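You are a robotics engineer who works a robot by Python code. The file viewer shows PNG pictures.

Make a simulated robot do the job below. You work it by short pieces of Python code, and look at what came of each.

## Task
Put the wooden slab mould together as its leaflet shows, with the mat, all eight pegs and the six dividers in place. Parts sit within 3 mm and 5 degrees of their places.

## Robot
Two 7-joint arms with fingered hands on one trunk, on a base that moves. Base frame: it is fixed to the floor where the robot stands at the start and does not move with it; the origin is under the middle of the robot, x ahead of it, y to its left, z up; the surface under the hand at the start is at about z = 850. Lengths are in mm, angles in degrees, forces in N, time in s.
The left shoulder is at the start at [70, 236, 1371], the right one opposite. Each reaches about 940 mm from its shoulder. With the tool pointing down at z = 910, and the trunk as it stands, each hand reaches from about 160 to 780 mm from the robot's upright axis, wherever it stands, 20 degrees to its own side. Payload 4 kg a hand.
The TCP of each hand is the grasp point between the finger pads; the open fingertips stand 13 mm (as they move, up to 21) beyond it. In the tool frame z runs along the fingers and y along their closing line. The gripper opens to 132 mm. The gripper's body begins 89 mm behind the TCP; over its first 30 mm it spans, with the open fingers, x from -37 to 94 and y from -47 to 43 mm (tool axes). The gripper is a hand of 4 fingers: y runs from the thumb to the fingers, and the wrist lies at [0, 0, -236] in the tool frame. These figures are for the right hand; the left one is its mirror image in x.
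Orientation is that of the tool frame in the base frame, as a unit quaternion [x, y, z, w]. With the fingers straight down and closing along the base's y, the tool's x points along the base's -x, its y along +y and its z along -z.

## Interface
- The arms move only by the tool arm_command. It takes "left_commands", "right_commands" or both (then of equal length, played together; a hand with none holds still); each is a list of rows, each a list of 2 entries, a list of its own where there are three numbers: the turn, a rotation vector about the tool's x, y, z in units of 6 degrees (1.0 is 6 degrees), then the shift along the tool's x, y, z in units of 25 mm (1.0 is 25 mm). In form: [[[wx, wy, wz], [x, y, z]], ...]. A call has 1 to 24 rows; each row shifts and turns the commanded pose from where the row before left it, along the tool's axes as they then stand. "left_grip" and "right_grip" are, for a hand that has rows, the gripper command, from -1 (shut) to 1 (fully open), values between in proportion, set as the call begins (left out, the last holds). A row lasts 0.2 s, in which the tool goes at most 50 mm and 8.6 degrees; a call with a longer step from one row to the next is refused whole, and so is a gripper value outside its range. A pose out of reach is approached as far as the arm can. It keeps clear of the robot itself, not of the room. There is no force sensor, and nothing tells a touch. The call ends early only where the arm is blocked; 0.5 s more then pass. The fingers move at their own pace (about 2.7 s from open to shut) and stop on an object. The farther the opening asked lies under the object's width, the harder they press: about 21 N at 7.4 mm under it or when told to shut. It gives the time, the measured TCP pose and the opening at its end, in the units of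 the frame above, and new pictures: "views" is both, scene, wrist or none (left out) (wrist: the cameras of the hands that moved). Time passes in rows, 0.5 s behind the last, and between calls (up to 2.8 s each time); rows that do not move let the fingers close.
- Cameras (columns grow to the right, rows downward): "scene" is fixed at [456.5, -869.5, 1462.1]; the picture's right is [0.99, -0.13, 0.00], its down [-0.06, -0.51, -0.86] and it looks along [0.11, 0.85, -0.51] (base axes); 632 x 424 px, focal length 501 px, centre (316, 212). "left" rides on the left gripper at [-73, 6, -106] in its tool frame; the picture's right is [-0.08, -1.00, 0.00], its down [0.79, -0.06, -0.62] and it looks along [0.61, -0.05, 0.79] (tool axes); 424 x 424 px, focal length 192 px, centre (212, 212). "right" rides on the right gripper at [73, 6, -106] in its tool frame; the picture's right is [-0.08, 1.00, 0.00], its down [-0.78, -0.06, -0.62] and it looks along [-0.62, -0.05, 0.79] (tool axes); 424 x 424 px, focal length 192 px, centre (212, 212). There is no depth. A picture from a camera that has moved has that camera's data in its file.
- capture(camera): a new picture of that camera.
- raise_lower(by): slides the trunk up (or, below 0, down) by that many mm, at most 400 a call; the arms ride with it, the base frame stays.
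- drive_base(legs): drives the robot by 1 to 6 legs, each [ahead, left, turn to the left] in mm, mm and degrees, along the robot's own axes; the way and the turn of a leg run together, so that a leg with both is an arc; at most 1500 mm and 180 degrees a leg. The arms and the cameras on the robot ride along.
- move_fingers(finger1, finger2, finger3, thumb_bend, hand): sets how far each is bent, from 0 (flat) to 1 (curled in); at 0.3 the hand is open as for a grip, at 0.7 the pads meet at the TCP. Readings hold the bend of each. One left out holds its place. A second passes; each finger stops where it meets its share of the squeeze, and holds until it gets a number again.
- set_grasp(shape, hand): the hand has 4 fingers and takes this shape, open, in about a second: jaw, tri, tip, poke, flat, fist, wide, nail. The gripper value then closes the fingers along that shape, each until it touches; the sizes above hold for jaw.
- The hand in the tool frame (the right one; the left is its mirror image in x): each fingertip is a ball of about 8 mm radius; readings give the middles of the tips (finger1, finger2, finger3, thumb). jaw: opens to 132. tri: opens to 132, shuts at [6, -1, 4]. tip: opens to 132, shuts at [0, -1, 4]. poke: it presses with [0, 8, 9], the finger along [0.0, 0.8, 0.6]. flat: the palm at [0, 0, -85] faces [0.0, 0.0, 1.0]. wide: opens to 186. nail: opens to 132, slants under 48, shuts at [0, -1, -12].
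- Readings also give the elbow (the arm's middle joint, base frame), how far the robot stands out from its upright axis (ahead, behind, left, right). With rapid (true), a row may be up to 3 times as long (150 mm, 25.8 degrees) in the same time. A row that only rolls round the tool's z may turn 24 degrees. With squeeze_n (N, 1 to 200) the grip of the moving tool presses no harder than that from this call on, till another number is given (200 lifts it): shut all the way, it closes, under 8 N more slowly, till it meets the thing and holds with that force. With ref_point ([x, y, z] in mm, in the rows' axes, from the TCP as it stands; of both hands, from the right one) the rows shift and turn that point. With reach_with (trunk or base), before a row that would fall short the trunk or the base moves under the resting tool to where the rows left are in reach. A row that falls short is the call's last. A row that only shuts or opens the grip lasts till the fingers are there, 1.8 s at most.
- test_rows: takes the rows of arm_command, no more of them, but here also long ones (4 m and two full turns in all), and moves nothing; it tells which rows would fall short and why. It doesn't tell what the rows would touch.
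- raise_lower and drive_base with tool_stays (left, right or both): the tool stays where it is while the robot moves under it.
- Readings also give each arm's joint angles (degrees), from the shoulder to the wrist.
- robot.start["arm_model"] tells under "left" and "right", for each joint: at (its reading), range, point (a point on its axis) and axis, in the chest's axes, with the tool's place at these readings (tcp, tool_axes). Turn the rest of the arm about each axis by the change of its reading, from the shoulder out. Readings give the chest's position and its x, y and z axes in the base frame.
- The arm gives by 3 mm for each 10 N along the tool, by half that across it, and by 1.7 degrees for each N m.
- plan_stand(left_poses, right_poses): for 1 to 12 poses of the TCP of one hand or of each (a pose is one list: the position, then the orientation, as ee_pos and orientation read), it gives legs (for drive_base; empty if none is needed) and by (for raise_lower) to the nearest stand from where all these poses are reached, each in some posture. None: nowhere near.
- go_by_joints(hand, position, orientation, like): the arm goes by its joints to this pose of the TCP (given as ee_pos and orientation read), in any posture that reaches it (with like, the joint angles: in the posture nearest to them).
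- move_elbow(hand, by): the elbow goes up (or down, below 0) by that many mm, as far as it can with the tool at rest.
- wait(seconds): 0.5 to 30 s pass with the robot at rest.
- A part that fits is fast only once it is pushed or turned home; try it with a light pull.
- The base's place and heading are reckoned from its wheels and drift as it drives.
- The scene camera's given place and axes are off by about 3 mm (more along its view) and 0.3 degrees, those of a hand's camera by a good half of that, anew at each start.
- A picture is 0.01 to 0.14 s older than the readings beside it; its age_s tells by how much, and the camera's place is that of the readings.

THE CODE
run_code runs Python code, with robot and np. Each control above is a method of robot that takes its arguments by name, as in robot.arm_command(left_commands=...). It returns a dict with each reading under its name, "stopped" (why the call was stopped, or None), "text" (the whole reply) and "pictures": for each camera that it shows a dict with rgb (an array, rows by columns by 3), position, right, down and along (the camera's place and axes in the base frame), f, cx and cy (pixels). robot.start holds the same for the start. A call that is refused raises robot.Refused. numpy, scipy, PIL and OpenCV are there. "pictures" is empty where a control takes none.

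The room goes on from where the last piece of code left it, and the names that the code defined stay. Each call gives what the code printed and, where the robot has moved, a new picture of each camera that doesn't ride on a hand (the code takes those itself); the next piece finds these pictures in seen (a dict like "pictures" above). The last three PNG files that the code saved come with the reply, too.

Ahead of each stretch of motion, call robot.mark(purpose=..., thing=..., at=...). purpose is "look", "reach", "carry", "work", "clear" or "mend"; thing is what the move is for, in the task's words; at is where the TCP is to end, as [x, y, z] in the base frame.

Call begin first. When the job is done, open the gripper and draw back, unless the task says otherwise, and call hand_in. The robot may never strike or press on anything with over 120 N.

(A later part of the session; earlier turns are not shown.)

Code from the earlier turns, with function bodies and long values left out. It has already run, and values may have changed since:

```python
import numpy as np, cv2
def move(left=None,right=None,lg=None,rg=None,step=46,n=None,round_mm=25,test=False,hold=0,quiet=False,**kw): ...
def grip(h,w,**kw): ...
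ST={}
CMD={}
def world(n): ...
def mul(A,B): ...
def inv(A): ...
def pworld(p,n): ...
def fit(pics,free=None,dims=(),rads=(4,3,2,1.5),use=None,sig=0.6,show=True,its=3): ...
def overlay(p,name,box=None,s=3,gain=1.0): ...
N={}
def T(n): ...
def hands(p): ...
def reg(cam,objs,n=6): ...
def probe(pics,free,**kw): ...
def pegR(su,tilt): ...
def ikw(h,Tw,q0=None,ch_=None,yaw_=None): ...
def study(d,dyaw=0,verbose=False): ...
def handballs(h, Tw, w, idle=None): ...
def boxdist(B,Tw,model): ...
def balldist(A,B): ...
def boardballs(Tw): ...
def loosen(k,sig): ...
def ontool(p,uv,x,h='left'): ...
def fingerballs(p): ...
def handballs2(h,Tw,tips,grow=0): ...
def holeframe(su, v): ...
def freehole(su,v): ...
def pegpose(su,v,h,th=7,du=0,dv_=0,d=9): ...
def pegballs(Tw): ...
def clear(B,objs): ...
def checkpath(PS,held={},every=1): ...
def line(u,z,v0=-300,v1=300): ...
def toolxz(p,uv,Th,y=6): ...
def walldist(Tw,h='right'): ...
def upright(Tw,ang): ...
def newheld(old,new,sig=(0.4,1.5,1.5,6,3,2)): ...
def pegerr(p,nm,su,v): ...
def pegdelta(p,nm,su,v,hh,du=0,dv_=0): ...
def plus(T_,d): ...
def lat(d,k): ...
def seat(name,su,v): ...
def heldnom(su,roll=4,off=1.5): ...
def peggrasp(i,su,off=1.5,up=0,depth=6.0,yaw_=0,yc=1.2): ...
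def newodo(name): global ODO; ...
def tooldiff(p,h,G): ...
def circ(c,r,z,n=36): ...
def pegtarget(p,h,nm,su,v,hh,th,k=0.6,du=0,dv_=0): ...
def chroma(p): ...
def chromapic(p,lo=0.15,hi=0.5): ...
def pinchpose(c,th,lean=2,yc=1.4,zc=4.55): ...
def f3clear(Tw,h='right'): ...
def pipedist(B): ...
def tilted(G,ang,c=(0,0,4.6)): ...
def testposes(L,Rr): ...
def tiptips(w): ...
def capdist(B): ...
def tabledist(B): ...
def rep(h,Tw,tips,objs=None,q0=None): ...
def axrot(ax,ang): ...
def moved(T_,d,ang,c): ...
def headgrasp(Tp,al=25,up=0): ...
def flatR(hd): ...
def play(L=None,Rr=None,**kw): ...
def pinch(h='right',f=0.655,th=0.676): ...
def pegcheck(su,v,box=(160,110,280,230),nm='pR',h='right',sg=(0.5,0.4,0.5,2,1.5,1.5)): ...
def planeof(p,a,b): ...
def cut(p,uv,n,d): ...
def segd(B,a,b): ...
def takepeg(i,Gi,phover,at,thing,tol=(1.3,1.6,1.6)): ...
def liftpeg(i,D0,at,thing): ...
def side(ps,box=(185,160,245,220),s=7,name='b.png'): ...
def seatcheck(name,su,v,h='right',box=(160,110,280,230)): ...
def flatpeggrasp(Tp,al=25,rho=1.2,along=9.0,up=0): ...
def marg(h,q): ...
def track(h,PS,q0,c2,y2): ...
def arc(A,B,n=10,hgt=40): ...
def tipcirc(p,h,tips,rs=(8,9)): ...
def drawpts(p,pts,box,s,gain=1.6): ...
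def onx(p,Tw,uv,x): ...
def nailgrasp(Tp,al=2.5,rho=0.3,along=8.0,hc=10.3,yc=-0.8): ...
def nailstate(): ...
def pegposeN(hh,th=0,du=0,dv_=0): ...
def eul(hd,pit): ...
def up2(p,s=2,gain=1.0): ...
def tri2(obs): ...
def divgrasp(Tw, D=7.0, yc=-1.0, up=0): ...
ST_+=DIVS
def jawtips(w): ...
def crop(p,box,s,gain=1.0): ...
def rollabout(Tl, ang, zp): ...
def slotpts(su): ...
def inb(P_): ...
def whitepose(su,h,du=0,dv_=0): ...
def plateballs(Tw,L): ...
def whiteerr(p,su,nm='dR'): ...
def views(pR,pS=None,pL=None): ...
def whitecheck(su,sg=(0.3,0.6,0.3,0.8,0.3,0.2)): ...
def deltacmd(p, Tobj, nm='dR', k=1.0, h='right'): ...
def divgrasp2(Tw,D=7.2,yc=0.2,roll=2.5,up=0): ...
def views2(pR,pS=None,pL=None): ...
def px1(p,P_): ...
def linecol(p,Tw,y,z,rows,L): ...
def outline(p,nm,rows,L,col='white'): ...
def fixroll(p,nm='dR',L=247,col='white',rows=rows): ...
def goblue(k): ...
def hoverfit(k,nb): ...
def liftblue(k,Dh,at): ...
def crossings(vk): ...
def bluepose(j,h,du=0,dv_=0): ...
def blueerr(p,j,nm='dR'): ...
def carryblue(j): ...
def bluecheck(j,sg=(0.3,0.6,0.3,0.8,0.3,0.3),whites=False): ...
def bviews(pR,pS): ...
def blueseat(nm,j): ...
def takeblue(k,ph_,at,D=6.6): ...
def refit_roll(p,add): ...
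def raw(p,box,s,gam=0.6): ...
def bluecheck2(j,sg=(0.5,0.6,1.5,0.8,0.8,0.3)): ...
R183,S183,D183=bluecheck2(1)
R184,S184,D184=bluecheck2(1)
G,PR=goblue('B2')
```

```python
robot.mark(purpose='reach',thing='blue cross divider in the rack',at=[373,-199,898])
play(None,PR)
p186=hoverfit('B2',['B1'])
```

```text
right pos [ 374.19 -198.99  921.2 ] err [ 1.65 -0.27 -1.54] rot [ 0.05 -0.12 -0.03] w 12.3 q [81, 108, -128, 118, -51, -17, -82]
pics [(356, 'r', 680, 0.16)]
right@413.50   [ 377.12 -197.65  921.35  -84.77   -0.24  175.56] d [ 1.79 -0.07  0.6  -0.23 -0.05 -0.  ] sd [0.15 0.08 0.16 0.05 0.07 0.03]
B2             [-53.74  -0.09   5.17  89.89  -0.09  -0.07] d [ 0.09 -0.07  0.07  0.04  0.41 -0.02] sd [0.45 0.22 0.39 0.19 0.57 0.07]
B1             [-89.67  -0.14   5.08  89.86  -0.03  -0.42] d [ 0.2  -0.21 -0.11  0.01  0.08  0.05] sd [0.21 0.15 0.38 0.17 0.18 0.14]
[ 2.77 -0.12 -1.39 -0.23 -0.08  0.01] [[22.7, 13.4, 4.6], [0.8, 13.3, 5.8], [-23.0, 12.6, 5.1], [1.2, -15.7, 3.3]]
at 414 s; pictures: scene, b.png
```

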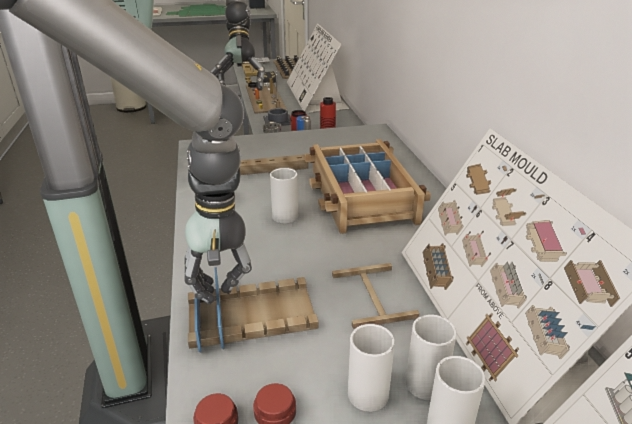

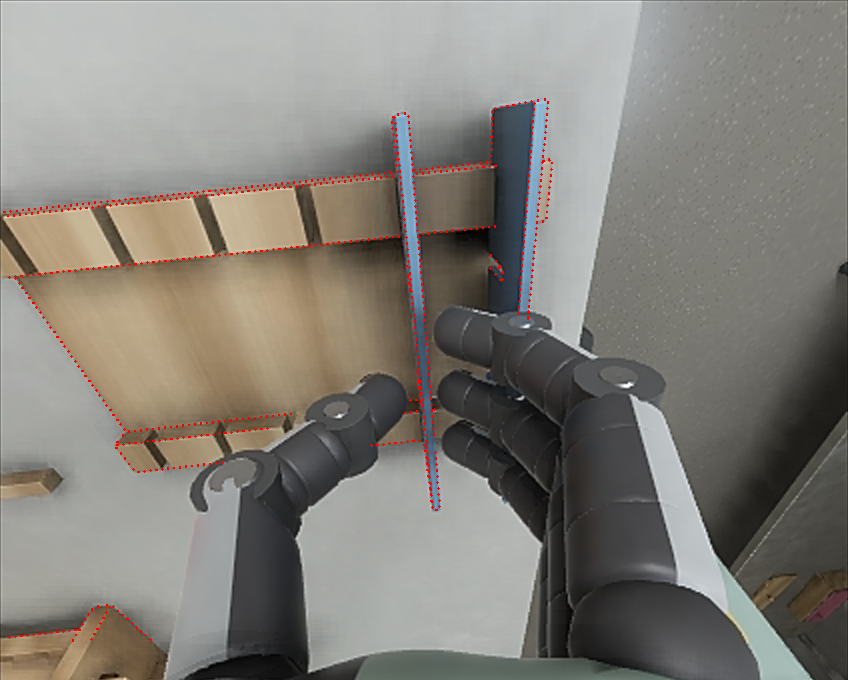

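```python
at2=[round(float(x)) for x in bluepose(2,7)[0]+[0,0,42]]; print(at2)
p187,q187,Dh187=takeblue('B2',p186,at2,D=9.7)
print(T('dR')[0],'roll %.2f'%np.degrees(T('dR')[1][1,2]))
```

```text
[707, 177, 979]
right pos [ 371.49 -200.08  900.  ] err [ 0.08 -1.36  0.93] rot [-0.09 -0.    0.  ] w 12.3 q [74, 104, -126, 117, -45, -16, -82]
off [-0.46 -1.17  1.71 -0.27 -0.11  0.03] {'B2': array([-0.07, -0.01,  0.11, -0.01,  0.09,  0.06])} [[22.7, 13.4, 4.6], [0.8, 13.3, 5.8], [-23.0, 12.6, 5.1], [1.2, -15.7, 3.3]]
[-1.4  -3.67 44.29]
not closed
[ 0.88 -5.53 51.44] roll 6.40
at 415 s; pictures: scene, b.png
```

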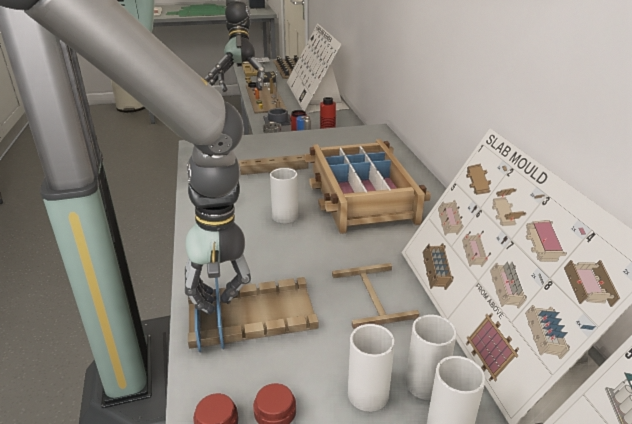

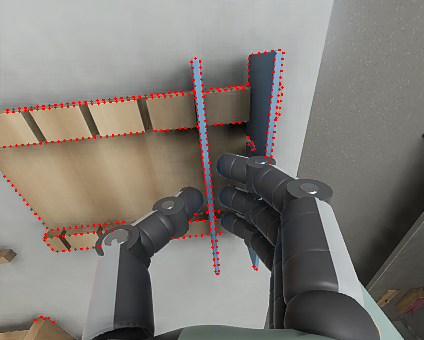

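```python
move(right=[plus(CMD['right'],[0.4,0.6,-2.2])],n=1,round_mm=0)
p188=reg('right',ST_); fit([p188],free=hands(p188)[1:],show=False)
Dh188=mul(inv(pworld(p188,'right')),world('B2')); print(Dh188[0],probe([p188],['B2','B1']))
if 40.5<Dh188[0][2]<43.4 and abs(Dh188[0][1]+3.4)<2.2:
    q188,_=liftblue('B2',Dh188,at2)
    print(T('dR')[0],'roll %.2f'%np.degrees(T('dR')[1][1,2]))
else: overlay(p188,'b.png',s=2)
```

```text
right pos [ 371.1  -198.67  896.1 ] err [-0.72 -0.56 -0.77] rot [-0.08 -0.16  0.  ] w 12.3 q [74, 104, -126, 116, -44, -16, -82]
[-0.29 -5.95 40.33] {'B2': array([ 1.76,  0.25, -0.09, -0.05,  0.26, -0.06]), 'B1': array([-1.18,  0.04,  0.15, -0.14,  1.46, -0.31])}
at 415 s; pictures: scene, b.png
```

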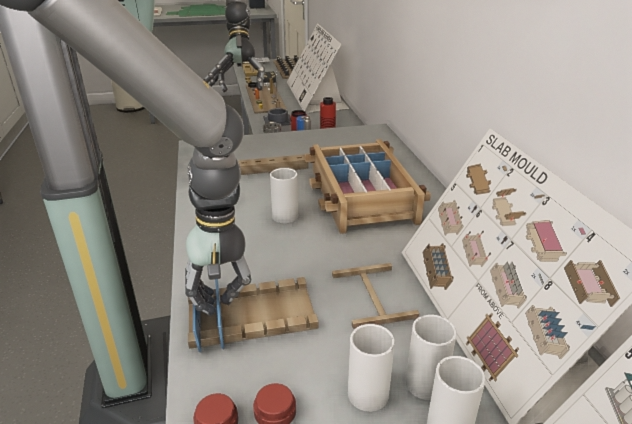

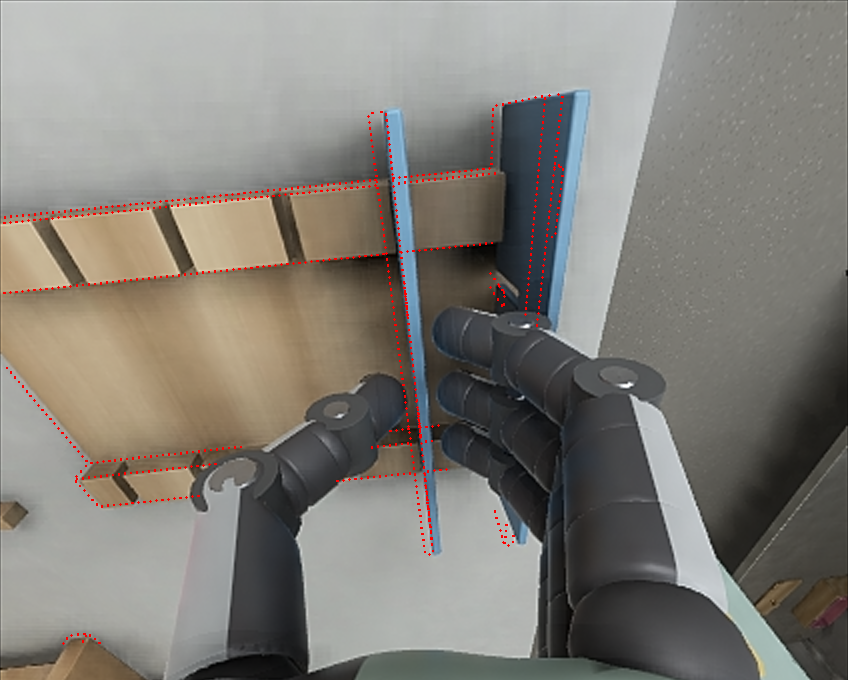

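```python
ob=[k for k in ST_ if k!='B1']
p188=reg('right',ob); 
# start from the previous picture's offset
hn=hands(p188)[1]; print(hn,N[hn]['P'],N[hn]['P0'],N[hn]['sig'])
N[hn]['P']=N[hn]['P0'].copy(); N[hn]['R']=N[hn]['R0'].copy()
fit([p188],free=[hn],rads=(4,3,2,1.5,1.2))
Dh188=mul(inv(pworld(p188,'right')),world('B2')); print(Dh188[0],probe([p188],['B2']))
overlay(p188,'b.png',s=2)
```

```text
right@415.30 [ 371.35 -198.11  896.22] [ 372.58 -197.37  896.46] [0.71 0.71 0.71 0.11 0.11 0.11]
pics [(359, 'r', 680, 0.22)]
right@415.30   [ 371.07 -197.98  896.05  -84.76   -0.1   175.7 ] d [-1.51 -0.61 -0.41 -0.05 -0.1  -0.01] sd [0.03 0.05 0.17 0.08 0.06 0.03]
[-0.18 -6.4  40.12] {'B2': array([ 0.03,  0.13, -0.09, -0.05,  2.54,  0.07])}
at 415 s; pictures: b.png
```

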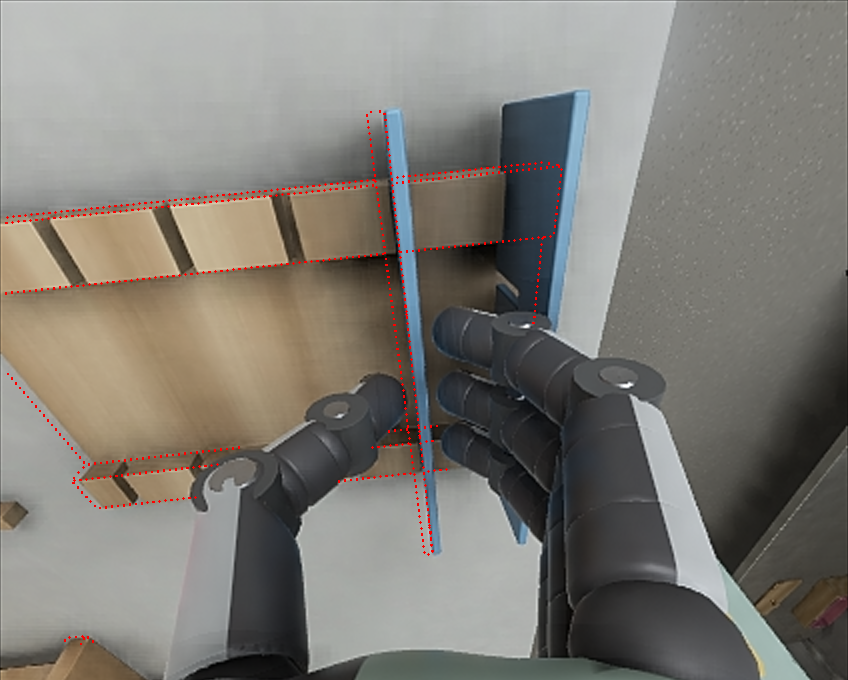

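```python
s188=reg('scene',ST_)
print(N['rack']['P'],N['rack']['parent'],N['B2']['parent'])
sv={k:(N[k]['P'].copy(),N[k]['R'].copy()) for k in ('rack','B1','B2')}
N[hn]['P']=N[hn]['P0']+[-0.6,-0.6,-0.3]; N[hn]['R']=N[hn]['R0'].copy()
print(probe([s188],['rack']))
overlay(s188,'a.png',box=(175,255,335,360),s=8)
overlay(p188,'b.png',s=2)
```

```text
[ 426.14 -193.95  850.4 ] None rack
{'rack': array([-0.09,  0.16, -0.  , -0.  , -0.  , -0.12])}
at 415 s; pictures: a.png, b.png
```

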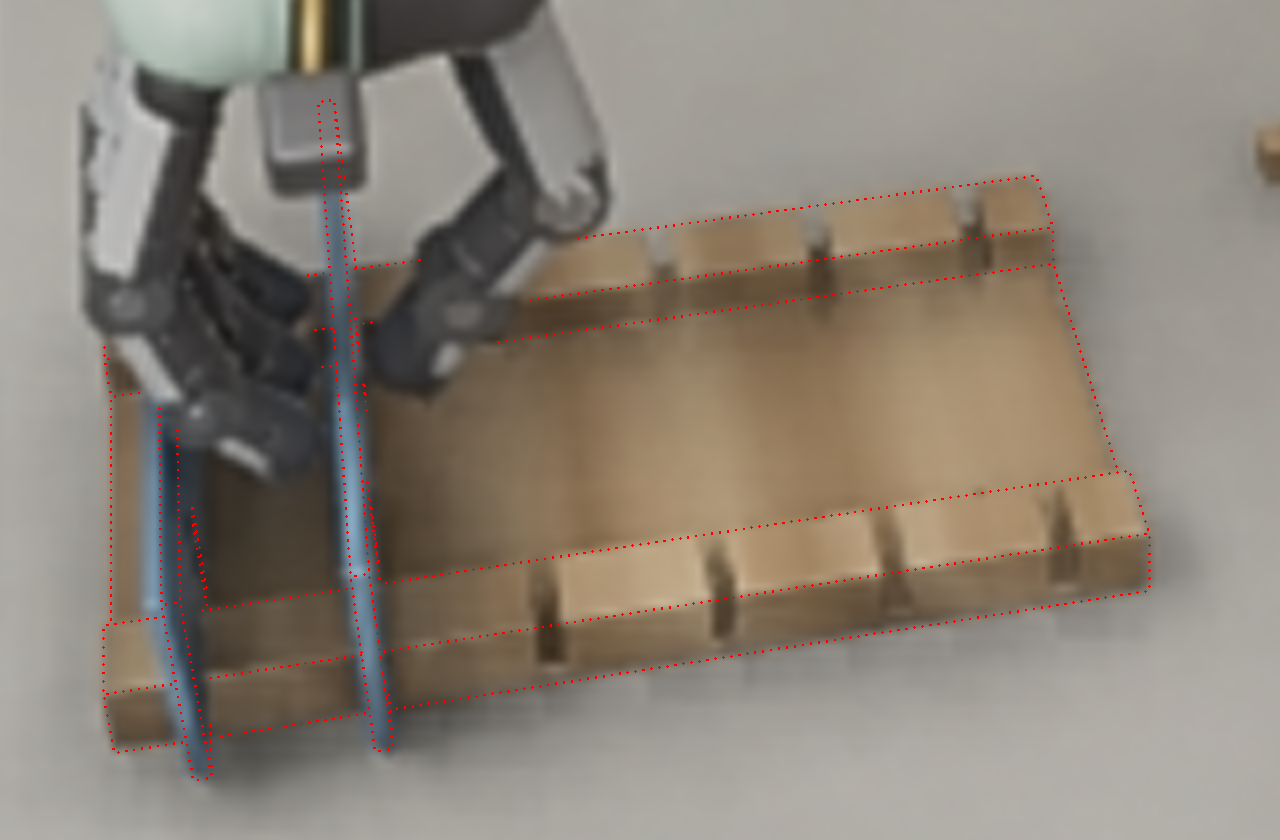

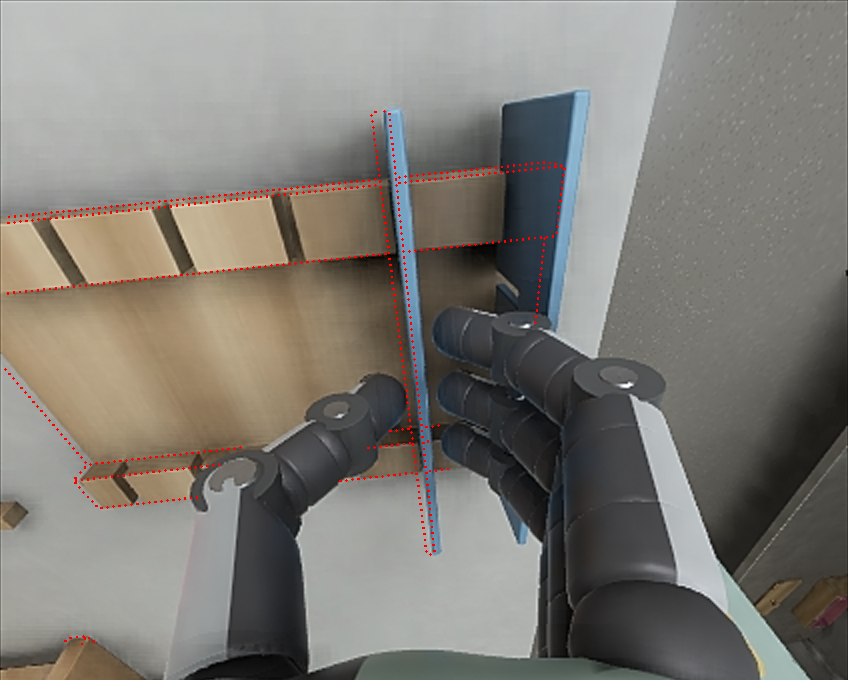

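```python
N[hn]['P']=N[hn]['P0']+[1.8,-0.6,-0.3]; N[hn]['R']=N[hn]['R0'].copy()
fit([p188],free=[hn],rads=(2,1.5,1.2))
Dh188=mul(inv(pworld(p188,'right')),world('B2')); print(Dh188[0],probe([p188],['B2']))
overlay(p188,'b.png',s=2); print(ST['right_fingertips'],ST['right_ee_pos'],ST['t'])
```

```text
pics [(359, 'r', 840, 0.2)]
right@415.30   [ 374.68 -197.58  896.14  -84.77   -0.25  175.7 ] d [ 2.09 -0.2  -0.32 -0.2  -0.12 -0.03] sd [0.03 0.05 0.15 0.06 0.05 0.02]
[-0.21 -2.79 40.48] {'B2': array([ 0.  , -0.09, -0.02, -0.03,  2.06,  0.23])}
[[22.7, 13.4, 4.6], [0.8, 13.3, 5.8], [-23.0, 12.6, 5.1], [1.2, -15.7, 3.3]] [372.9, -197.5, 896.1] 415.3
at 415 s; pictures: b.png
```

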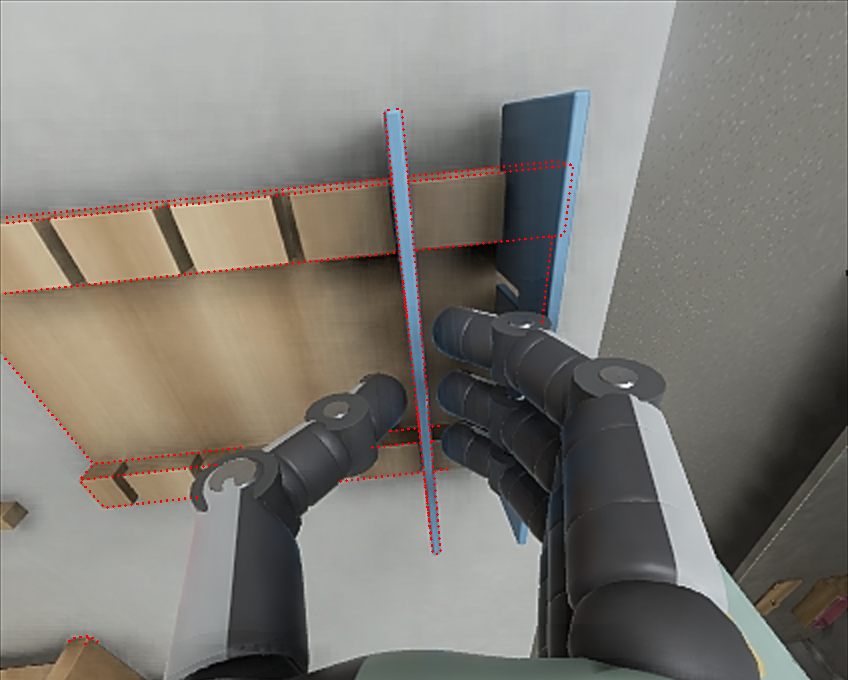

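```python
Dh188=(Dh188[0]+[0,0,0.8],Dh188[1])
q188,_=liftblue('B2',Dh188,at2)
print(T('dR')[0],'roll %.2f'%np.degrees(T('dR')[1][1,2]))
overlay(q188,'b.png',s=2)
```

```text
right pos [ 371.3  -198.47  896.3 ] err [-0.51 -0.36 -0.57] rot [-0.08 -0.16  0.  ] w 1.9 q [74, 104, -126, 117, -44, -16, -81]
  tips [[23.0, 8.7, 5.0], [0.1, 8.1, 5.2], [-23.0, 8.5, 5.6], [0.0, -9.6, 3.1]]
right pos [ 377.51 -196.61  961.  ] err [-0.3  -0.49  2.13] rot [-0.09 -0.16 -0.16] w 1.6 q [73, 112, -113, 124, -58, -14, -79]
[[23.6, 6.6, 5.1], [0.1, 8.1, 5.2], [-23.8, 7.8, 4.6], [-0.1, -8.0, 2.5]] 1.6
pics [(361, 'r', 727, 0.18), (362, 's', 1111, 0.17)]
dR             [ -0.19  -3.38  40.36 179.52   0.65 174.05] d [ 0.02 -0.04 -0.1  -0.06 -0.31 -0.48] sd [0.34 0.56 0.53 0.68 0.43 0.05]
[-0.19 -3.38 40.36] roll 5.93
at 418 s; pictures: scene, a.png, b.png
```

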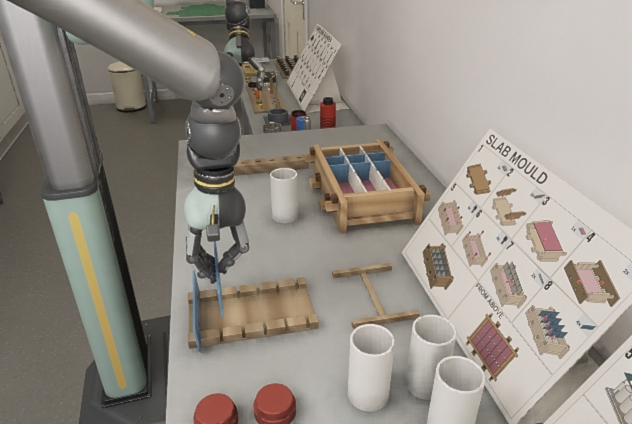

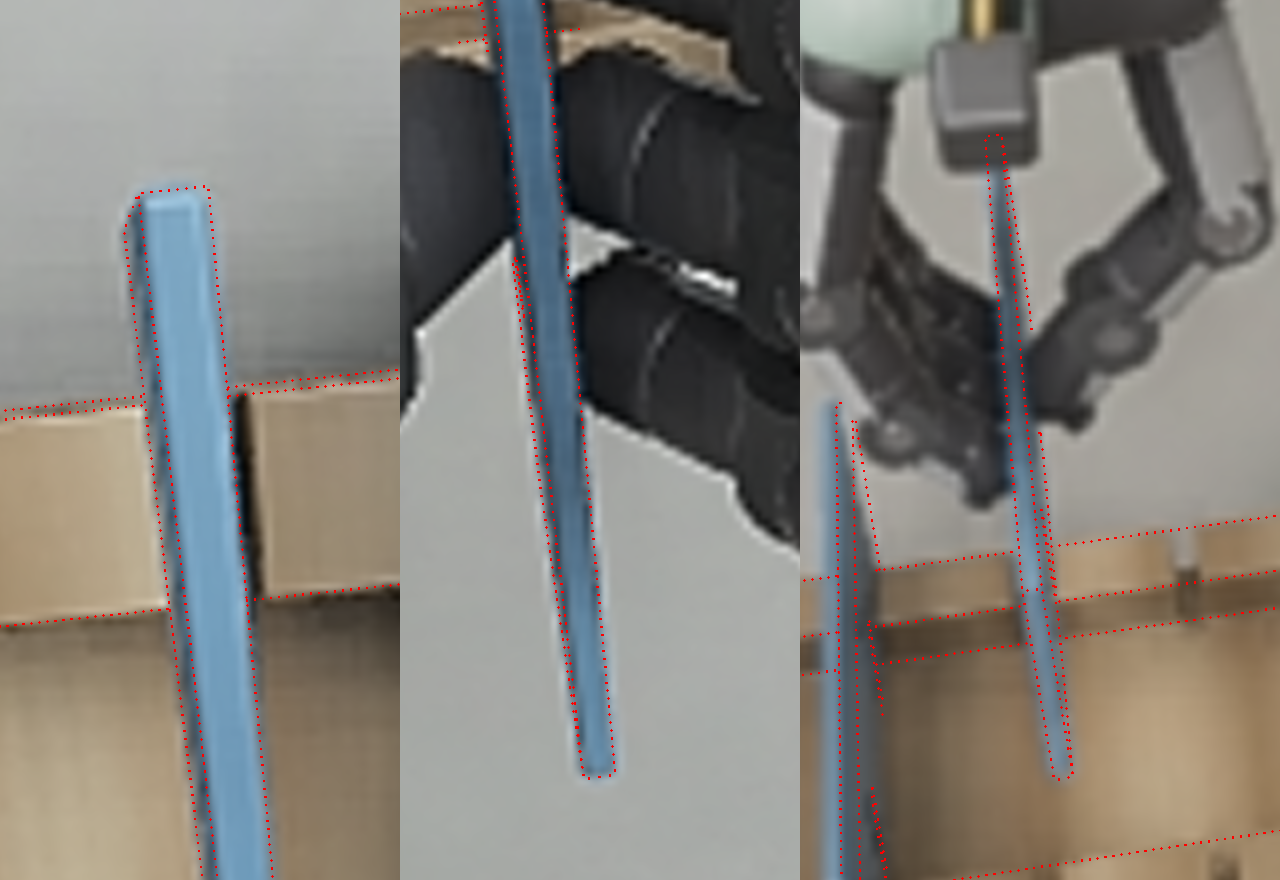

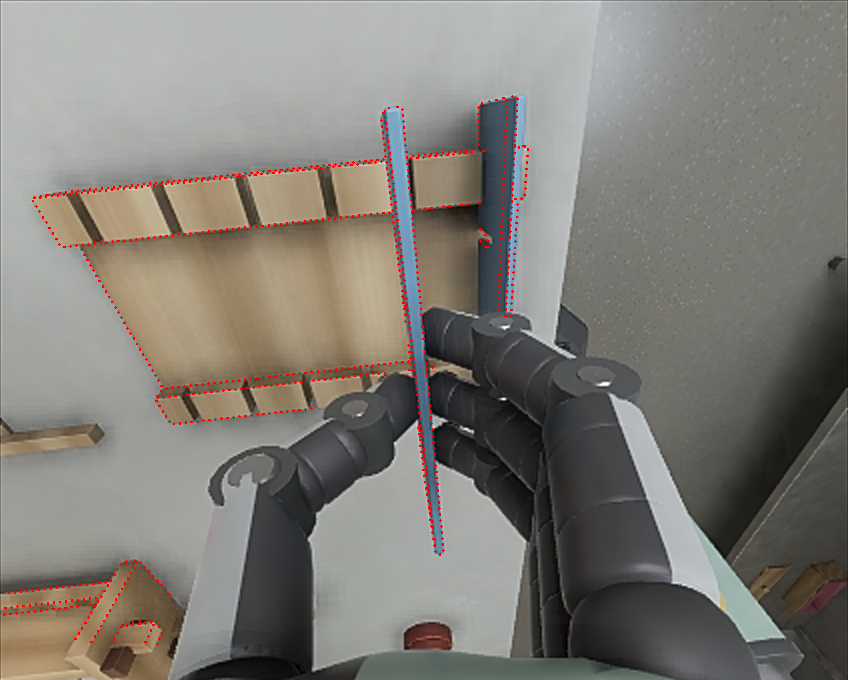

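```python
print(ST['t'],ST['right_ee_pos'],ST['right_gripper_width'],CMD['right'][0],ST_)
loosen('B1',[0.5,0.5,0.4,0.2,5,0.4]); 
fit([q188],free=['B1'],rads=(4,3,2,1.5,1.2))
PR=carryblue(2)
```

```text
417.8 [379.3, -195.4, 961.0] 1.6 [ 377.81 -196.11  958.87] ['base', 'endR', 'endL', 'matB', 'sideB', 'sideA', 'holder', 'qNLb', 'qFRb', 'qNRb', 'qFLb', 'qFLe', 'qFRe', 'qNRe', 'qNLe', 'rack', 'B1', 'wF', 'wN', 'b0', 'b1']
pics [(361, 'r', 745, 0.17)]
B1             [-89.73   0.09   5.06  89.82   0.01  -0.13] d [-0.06  0.23 -0.02 -0.04  0.29 -0.05] sd [0.26 0.15 0.39 0.18 0.24 0.18]
20
['B1 62.4/B1 50.0/p242/l353', 'B1 83.0/B1 68.3/p228/l338', 'rack 105.1/rack 75.9/p204/l313', 'rack 106.1/rack 78.1/p179/l286', 'rack 107.6/rack 79.4/p155/l261', 'rack 109.2/rack 80.9/p132/l232', 'rack 114.1/rack 89.5/p112/l197', 'sideA 104.0/endR 106.4/p94/l163', 'sideA 83.6/sideA 79.6/p81/l130', 'sideA 68.9/sideA 51.9/p73/l100', 'sideA 59.6/sideA 30.6/p73/l76', 'sideA 53.8/qNRe 22.1/p67/l76', 'endR 52.4/qNRe 21.1/p62/l94', 'endR 51.7/wN 23.5/p63/l122', 'wN 50.8/wF 22.4/p70/l153', 'wN 51.0/wF 21.8/p81/l179', 'wN 49.8/wF 21.2/p92/l194', 'wF 49.4/wF 21.1/p98/l203', 'wF 40.4/wF 12.2/p98/l201', 'wF 35.4/wF 7.4/p98/l200']
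wall 130.00034482116197
every row is in reach
at 418 s; pictures: scene
```

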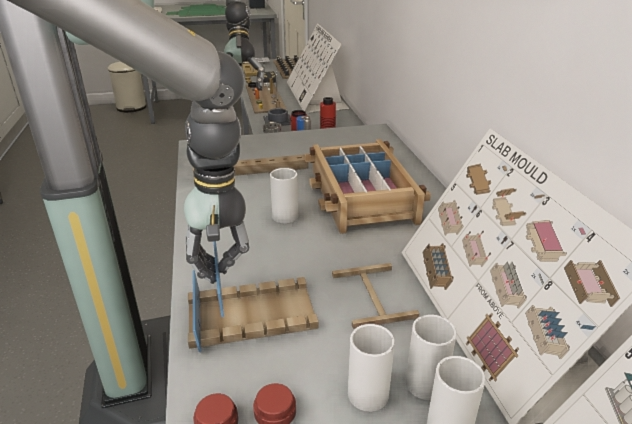

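```python
robot.mark(purpose='carry',thing='blue cross divider into the slots of the white dividers',at=[707,177,943])
play(None,PR)
R189,S189,D189=bluecheck2(2,sg=(0.5,0.8,2,1.0,1.0,0.5)); bviews(R189,S189); overlay(R189,'b.png',s=2)
```

```text
right pos [708.37 176.85 977.7 ] err [ 1.33 -0.47  0.19] rot [-0.15 -0.05 -0.21] w 2.0 q [89, 27, -114, 86, -70, -3, -114]
in hand [ 0.07 -3.43 39.75] roll 6.13 pitch 0.10 cerr [ 0.2  -0.18 -0.08 -0.17 -0.   -0.07]
far slot: dv 0.09 h 7.85 | near slot: dv -0.49 h 7.22 | du 0.43 | top leans +v -0.03 deg | ends at u [np.float64(76.7), np.float64(-78.7)]
[[23.6, 6.6, 5.1], [0.1, 8.1, 5.2], [-23.8, 7.8, 4.6], [-0.1, -8.0, 2.5]]
at 423 s; pictures: scene, a.png, b.png
```

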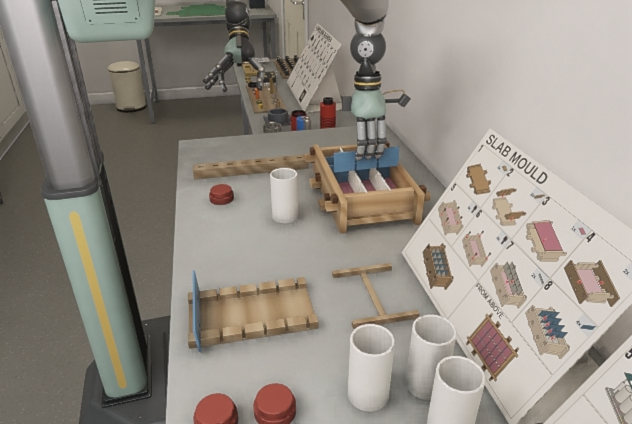

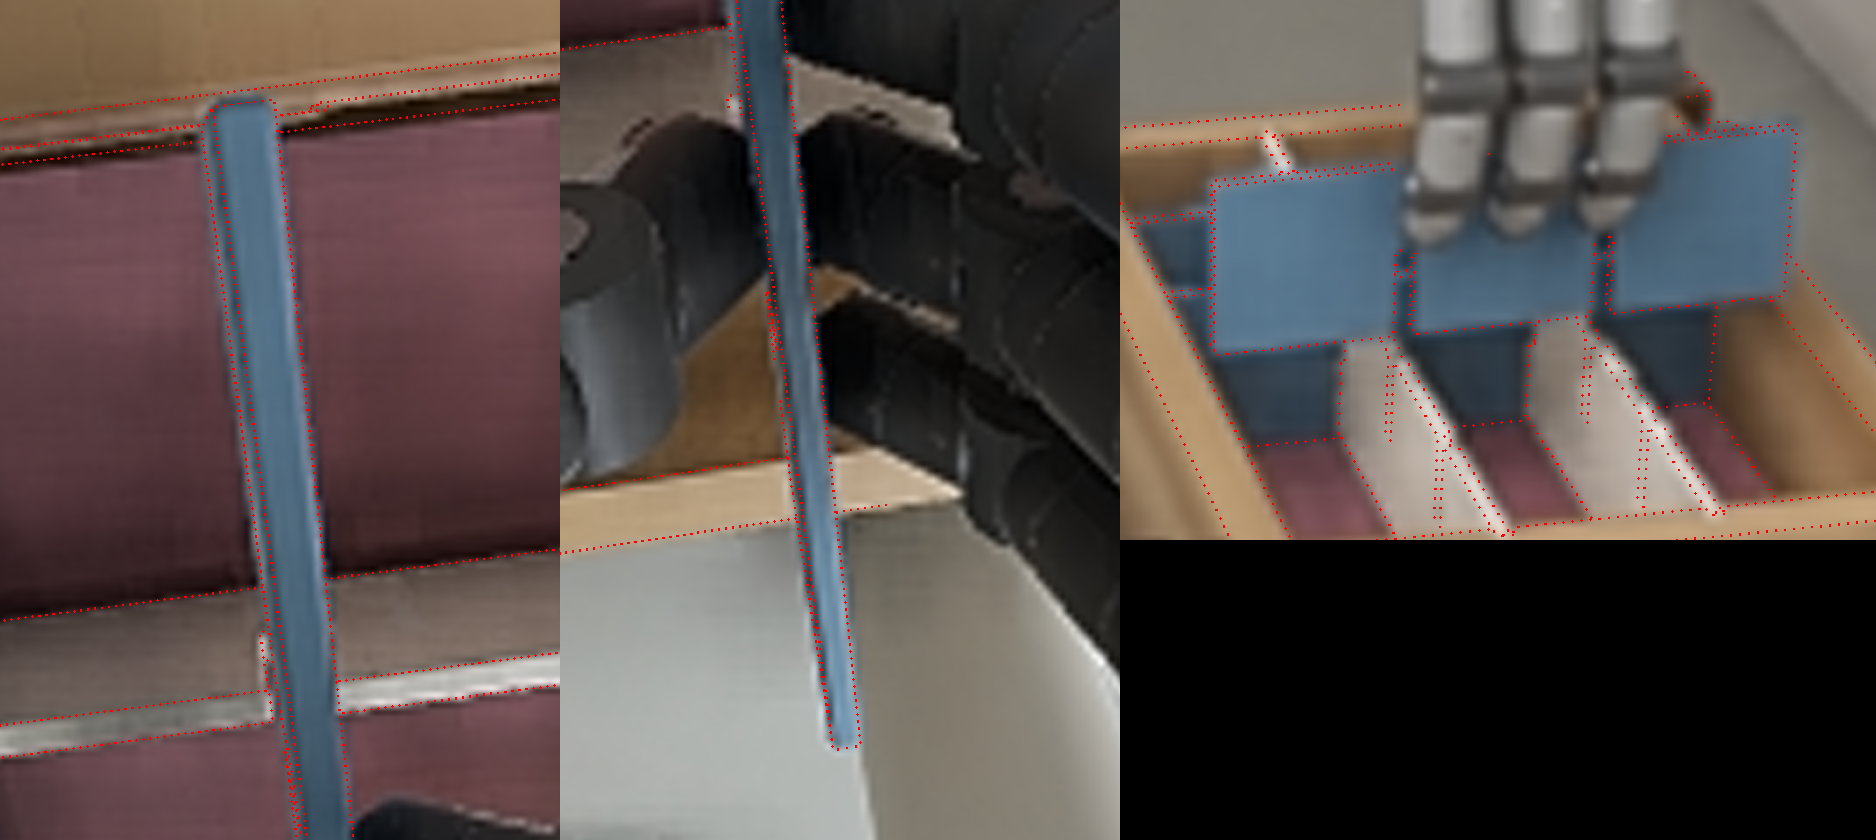

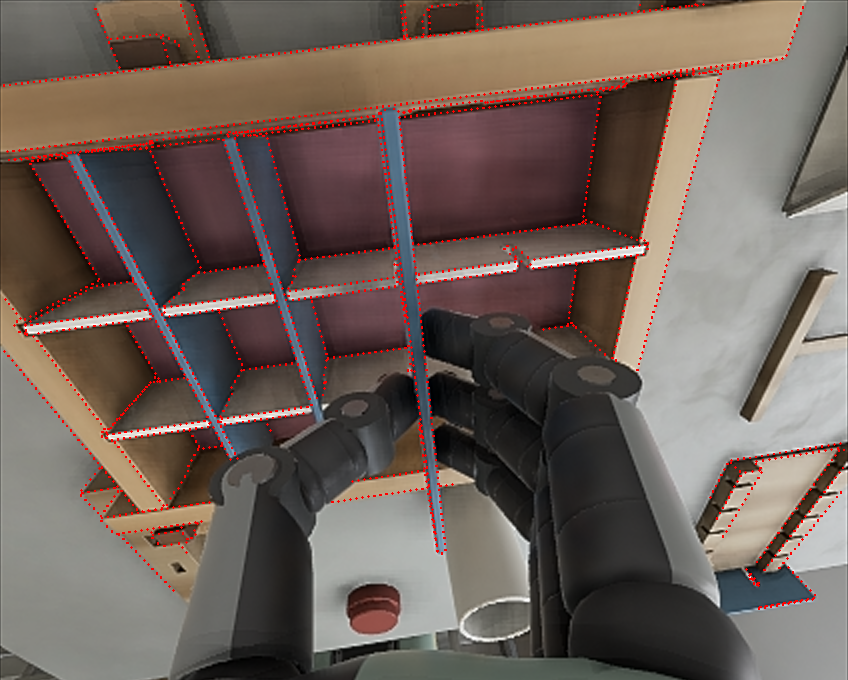

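```python
move(right=[deltacmd(R189,bluepose(2,1.5,du=0.9),k=0.8),deltacmd(R189,bluepose(2,-5,du=0.9),k=0.8)],n=3,round_mm=0)
R190,S190,D190=bluecheck2(2)
if D190[0][2]<-2.5 and abs(D190[0][1])<1.5:
    move(right=[deltacmd(R190,bluepose(2,-20,du=0.3),k=0.7)],n=3,round_mm=0)
    R190,S190,D190=bluecheck2(2)
bviews(R190,S190)
```

```text
right pos [708.97 177.25 964.5 ] err [ 0.97 -0.33 -0.47] rot [-0.18 -0.06 -0.07] w 2.0 q [88, 26, -115, 84, -70, -2, -115]
in hand [ 0.37 -3.5  39.29] roll 6.25 pitch 0.12 cerr [ 0.5  -0.47 -0.13 -0.1  -0.13  0.09]
far slot: dv -0.12 h -4.55 | near slot: dv -0.28 h -4.69 | du 1.61 | top leans +v -0.15 deg | ends at u [np.float64(77.9), np.float64(-77.6)]
[[23.6, 6.6, 5.1], [0.1, 8.1, 5.2], [-23.8, 7.8, 4.6], [-0.1, -8.0, 2.5]]
right pos [707.77 176.46 950.6 ] err [ 0.84 -1.21  1.05] rot [ 0.01 -0.16  0.08] w 2.0 q [86, 25, -115, 83, -68, -3, -116]
in hand [ 0.45 -3.47 39.63] roll 6.19 pitch 0.01 cerr [-0.39 -0.95  0.21 -0.02 -0.19  0.21]
far slot: dv -0.58 h -20.03 | near slot: dv -0.63 h -20.03 | du -0.33 | top leans +v 0.03 deg | ends at u [np.float64(75.9), np.float64(-79.5)]
[[23.6, 6.6, 5.1], [0.1, 8.1, 5.2], [-23.8, 7.8, 4.6], [-0.1, -8.0, 2.5]]
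at 425 s; pictures: scene, a.png
```

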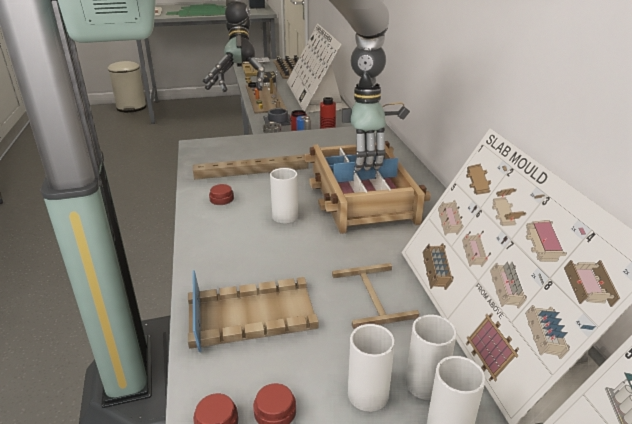

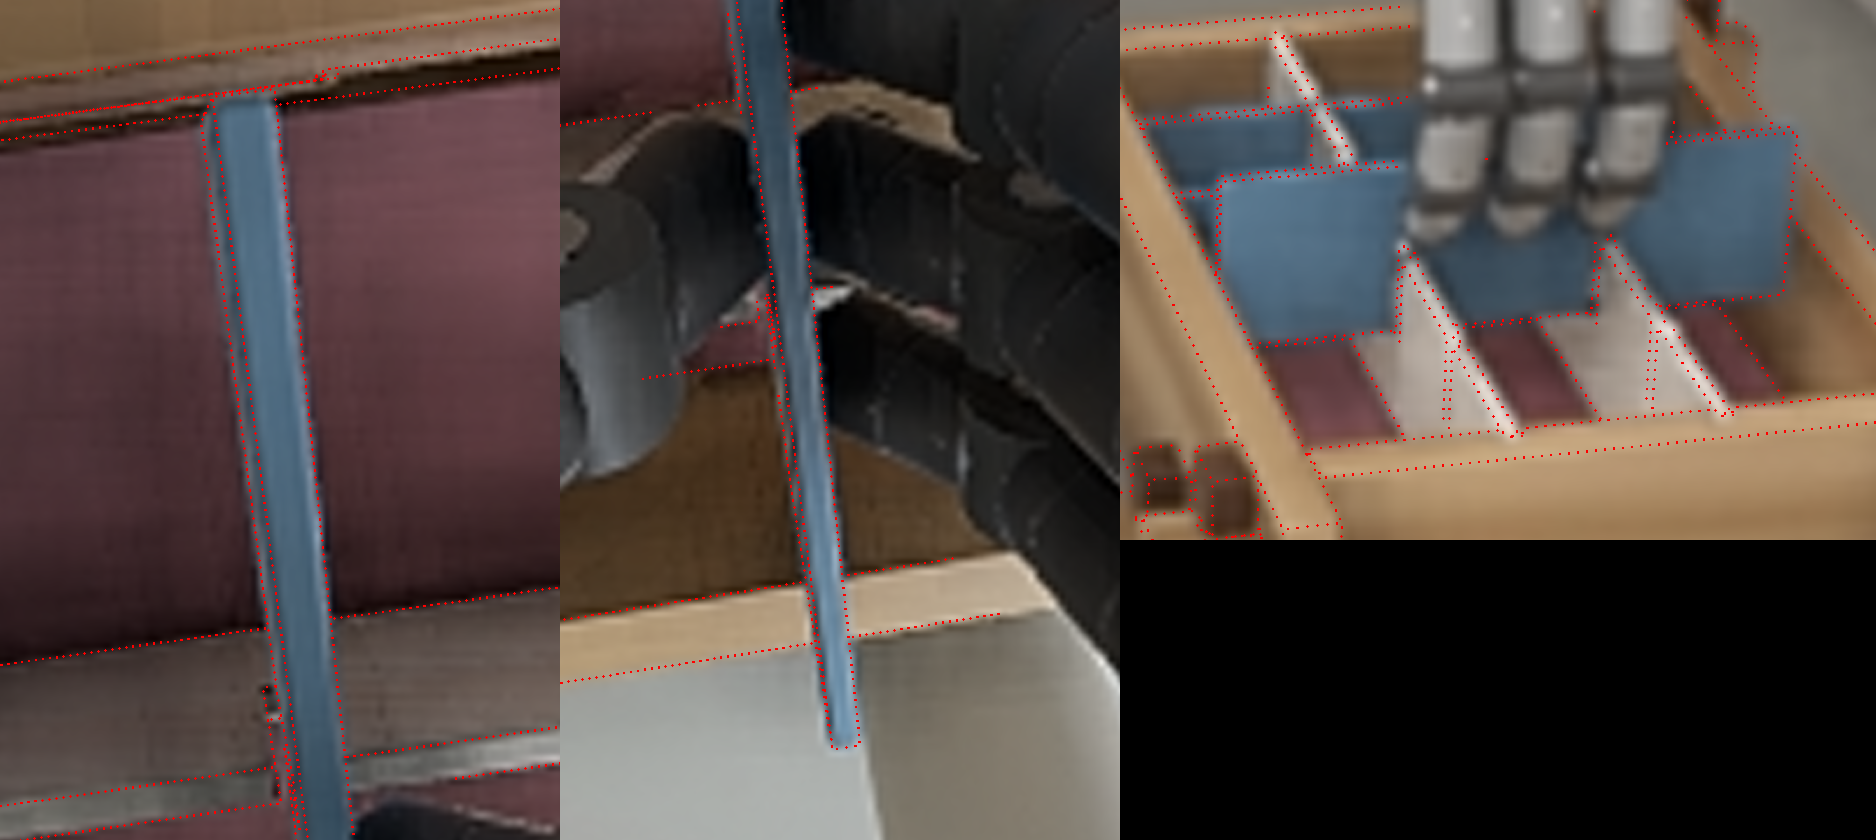

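```python
move(right=[deltacmd(R190,bluepose(2,-21.5,du=0.2),k=0.9),deltacmd(R190,bluepose(2,-26.8,du=0.2),k=0.9)],n=3,round_mm=0)
R191,S191,D191=bluecheck2(2); bviews(R191,S191)
```

```text
right pos [708.77 177.35 942.1 ] err [ 1.4  -0.84 -0.7 ] rot [-0.02 -0.25  0.12] w 2.1 q [85, 25, -115, 82, -68, -3, -116]
in hand [ 0.43 -3.48 39.59] roll 6.18 pitch 0.19 cerr [ 0.14 -0.45  0.19 -0.03 -0.25  0.26]
far slot: dv 0.47 h -26.65 | near slot: dv 0.28 h -26.89 | du 0.75 | top leans +v 0.03 deg | ends at u [np.float64(77.0), np.float64(-78.4)]
[[23.6, 6.6, 5.1], [0.1, 8.1, 5.2], [-23.8, 7.8, 4.6], [-0.1, -8.0, 2.5]]
at 426 s; pictures: scene, a.png
```

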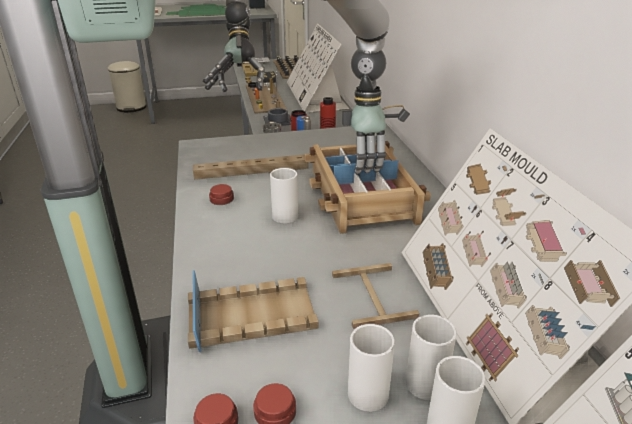

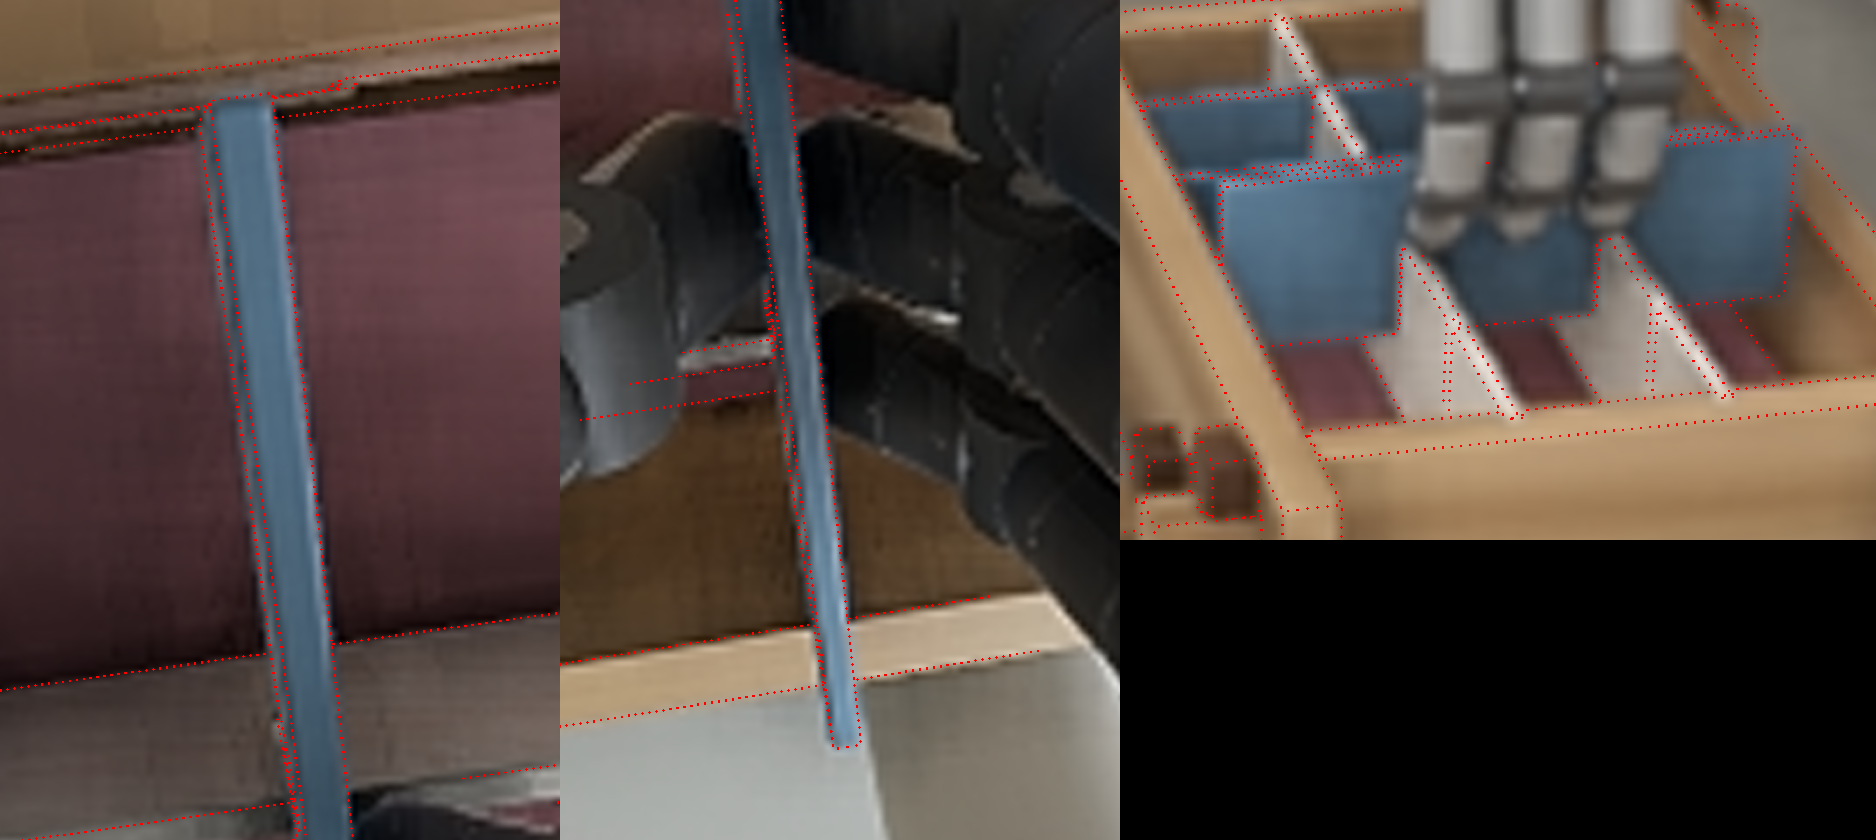

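```python
robot.mark(purpose='clear',thing='blue cross divider',at=[708,177,943])
grip('right',11)
R192,S192=blueseat('b2',2)
```

```text
right pos [708.87 177.15 941.7 ] err [ 1.49 -1.04 -1.1 ] rot [-0.02 -0.14  0.11] w 11.7 q [85, 25, -115, 82, -68, -3, -116]
  tips [[23.1, 13.3, 4.9], [0.2, 12.0, 5.3], [-22.7, 13.0, 5.2], [0.0, -14.1, 2.8]]
pics [(371, 'r', 2444, 0.2), (372, 's', 1092, 0.17)]
b2             [ -1.03 -25.41  32.14 179.05  -0.19   0.26] d [ 0.42 -0.22  0.33 -0.26  0.19 -0.34] sd [0.41 0.62 0.95 0.76 0.54 0.06]
far slot: dv -0.37 h -47.61 | near slot: dv -0.05 h -47.44 | du 0.42 | top leans +v 0.26 deg | ends at u [np.float64(76.7), np.float64(-78.7)]
at 427 s; pictures: scene, b.png, a.png
```

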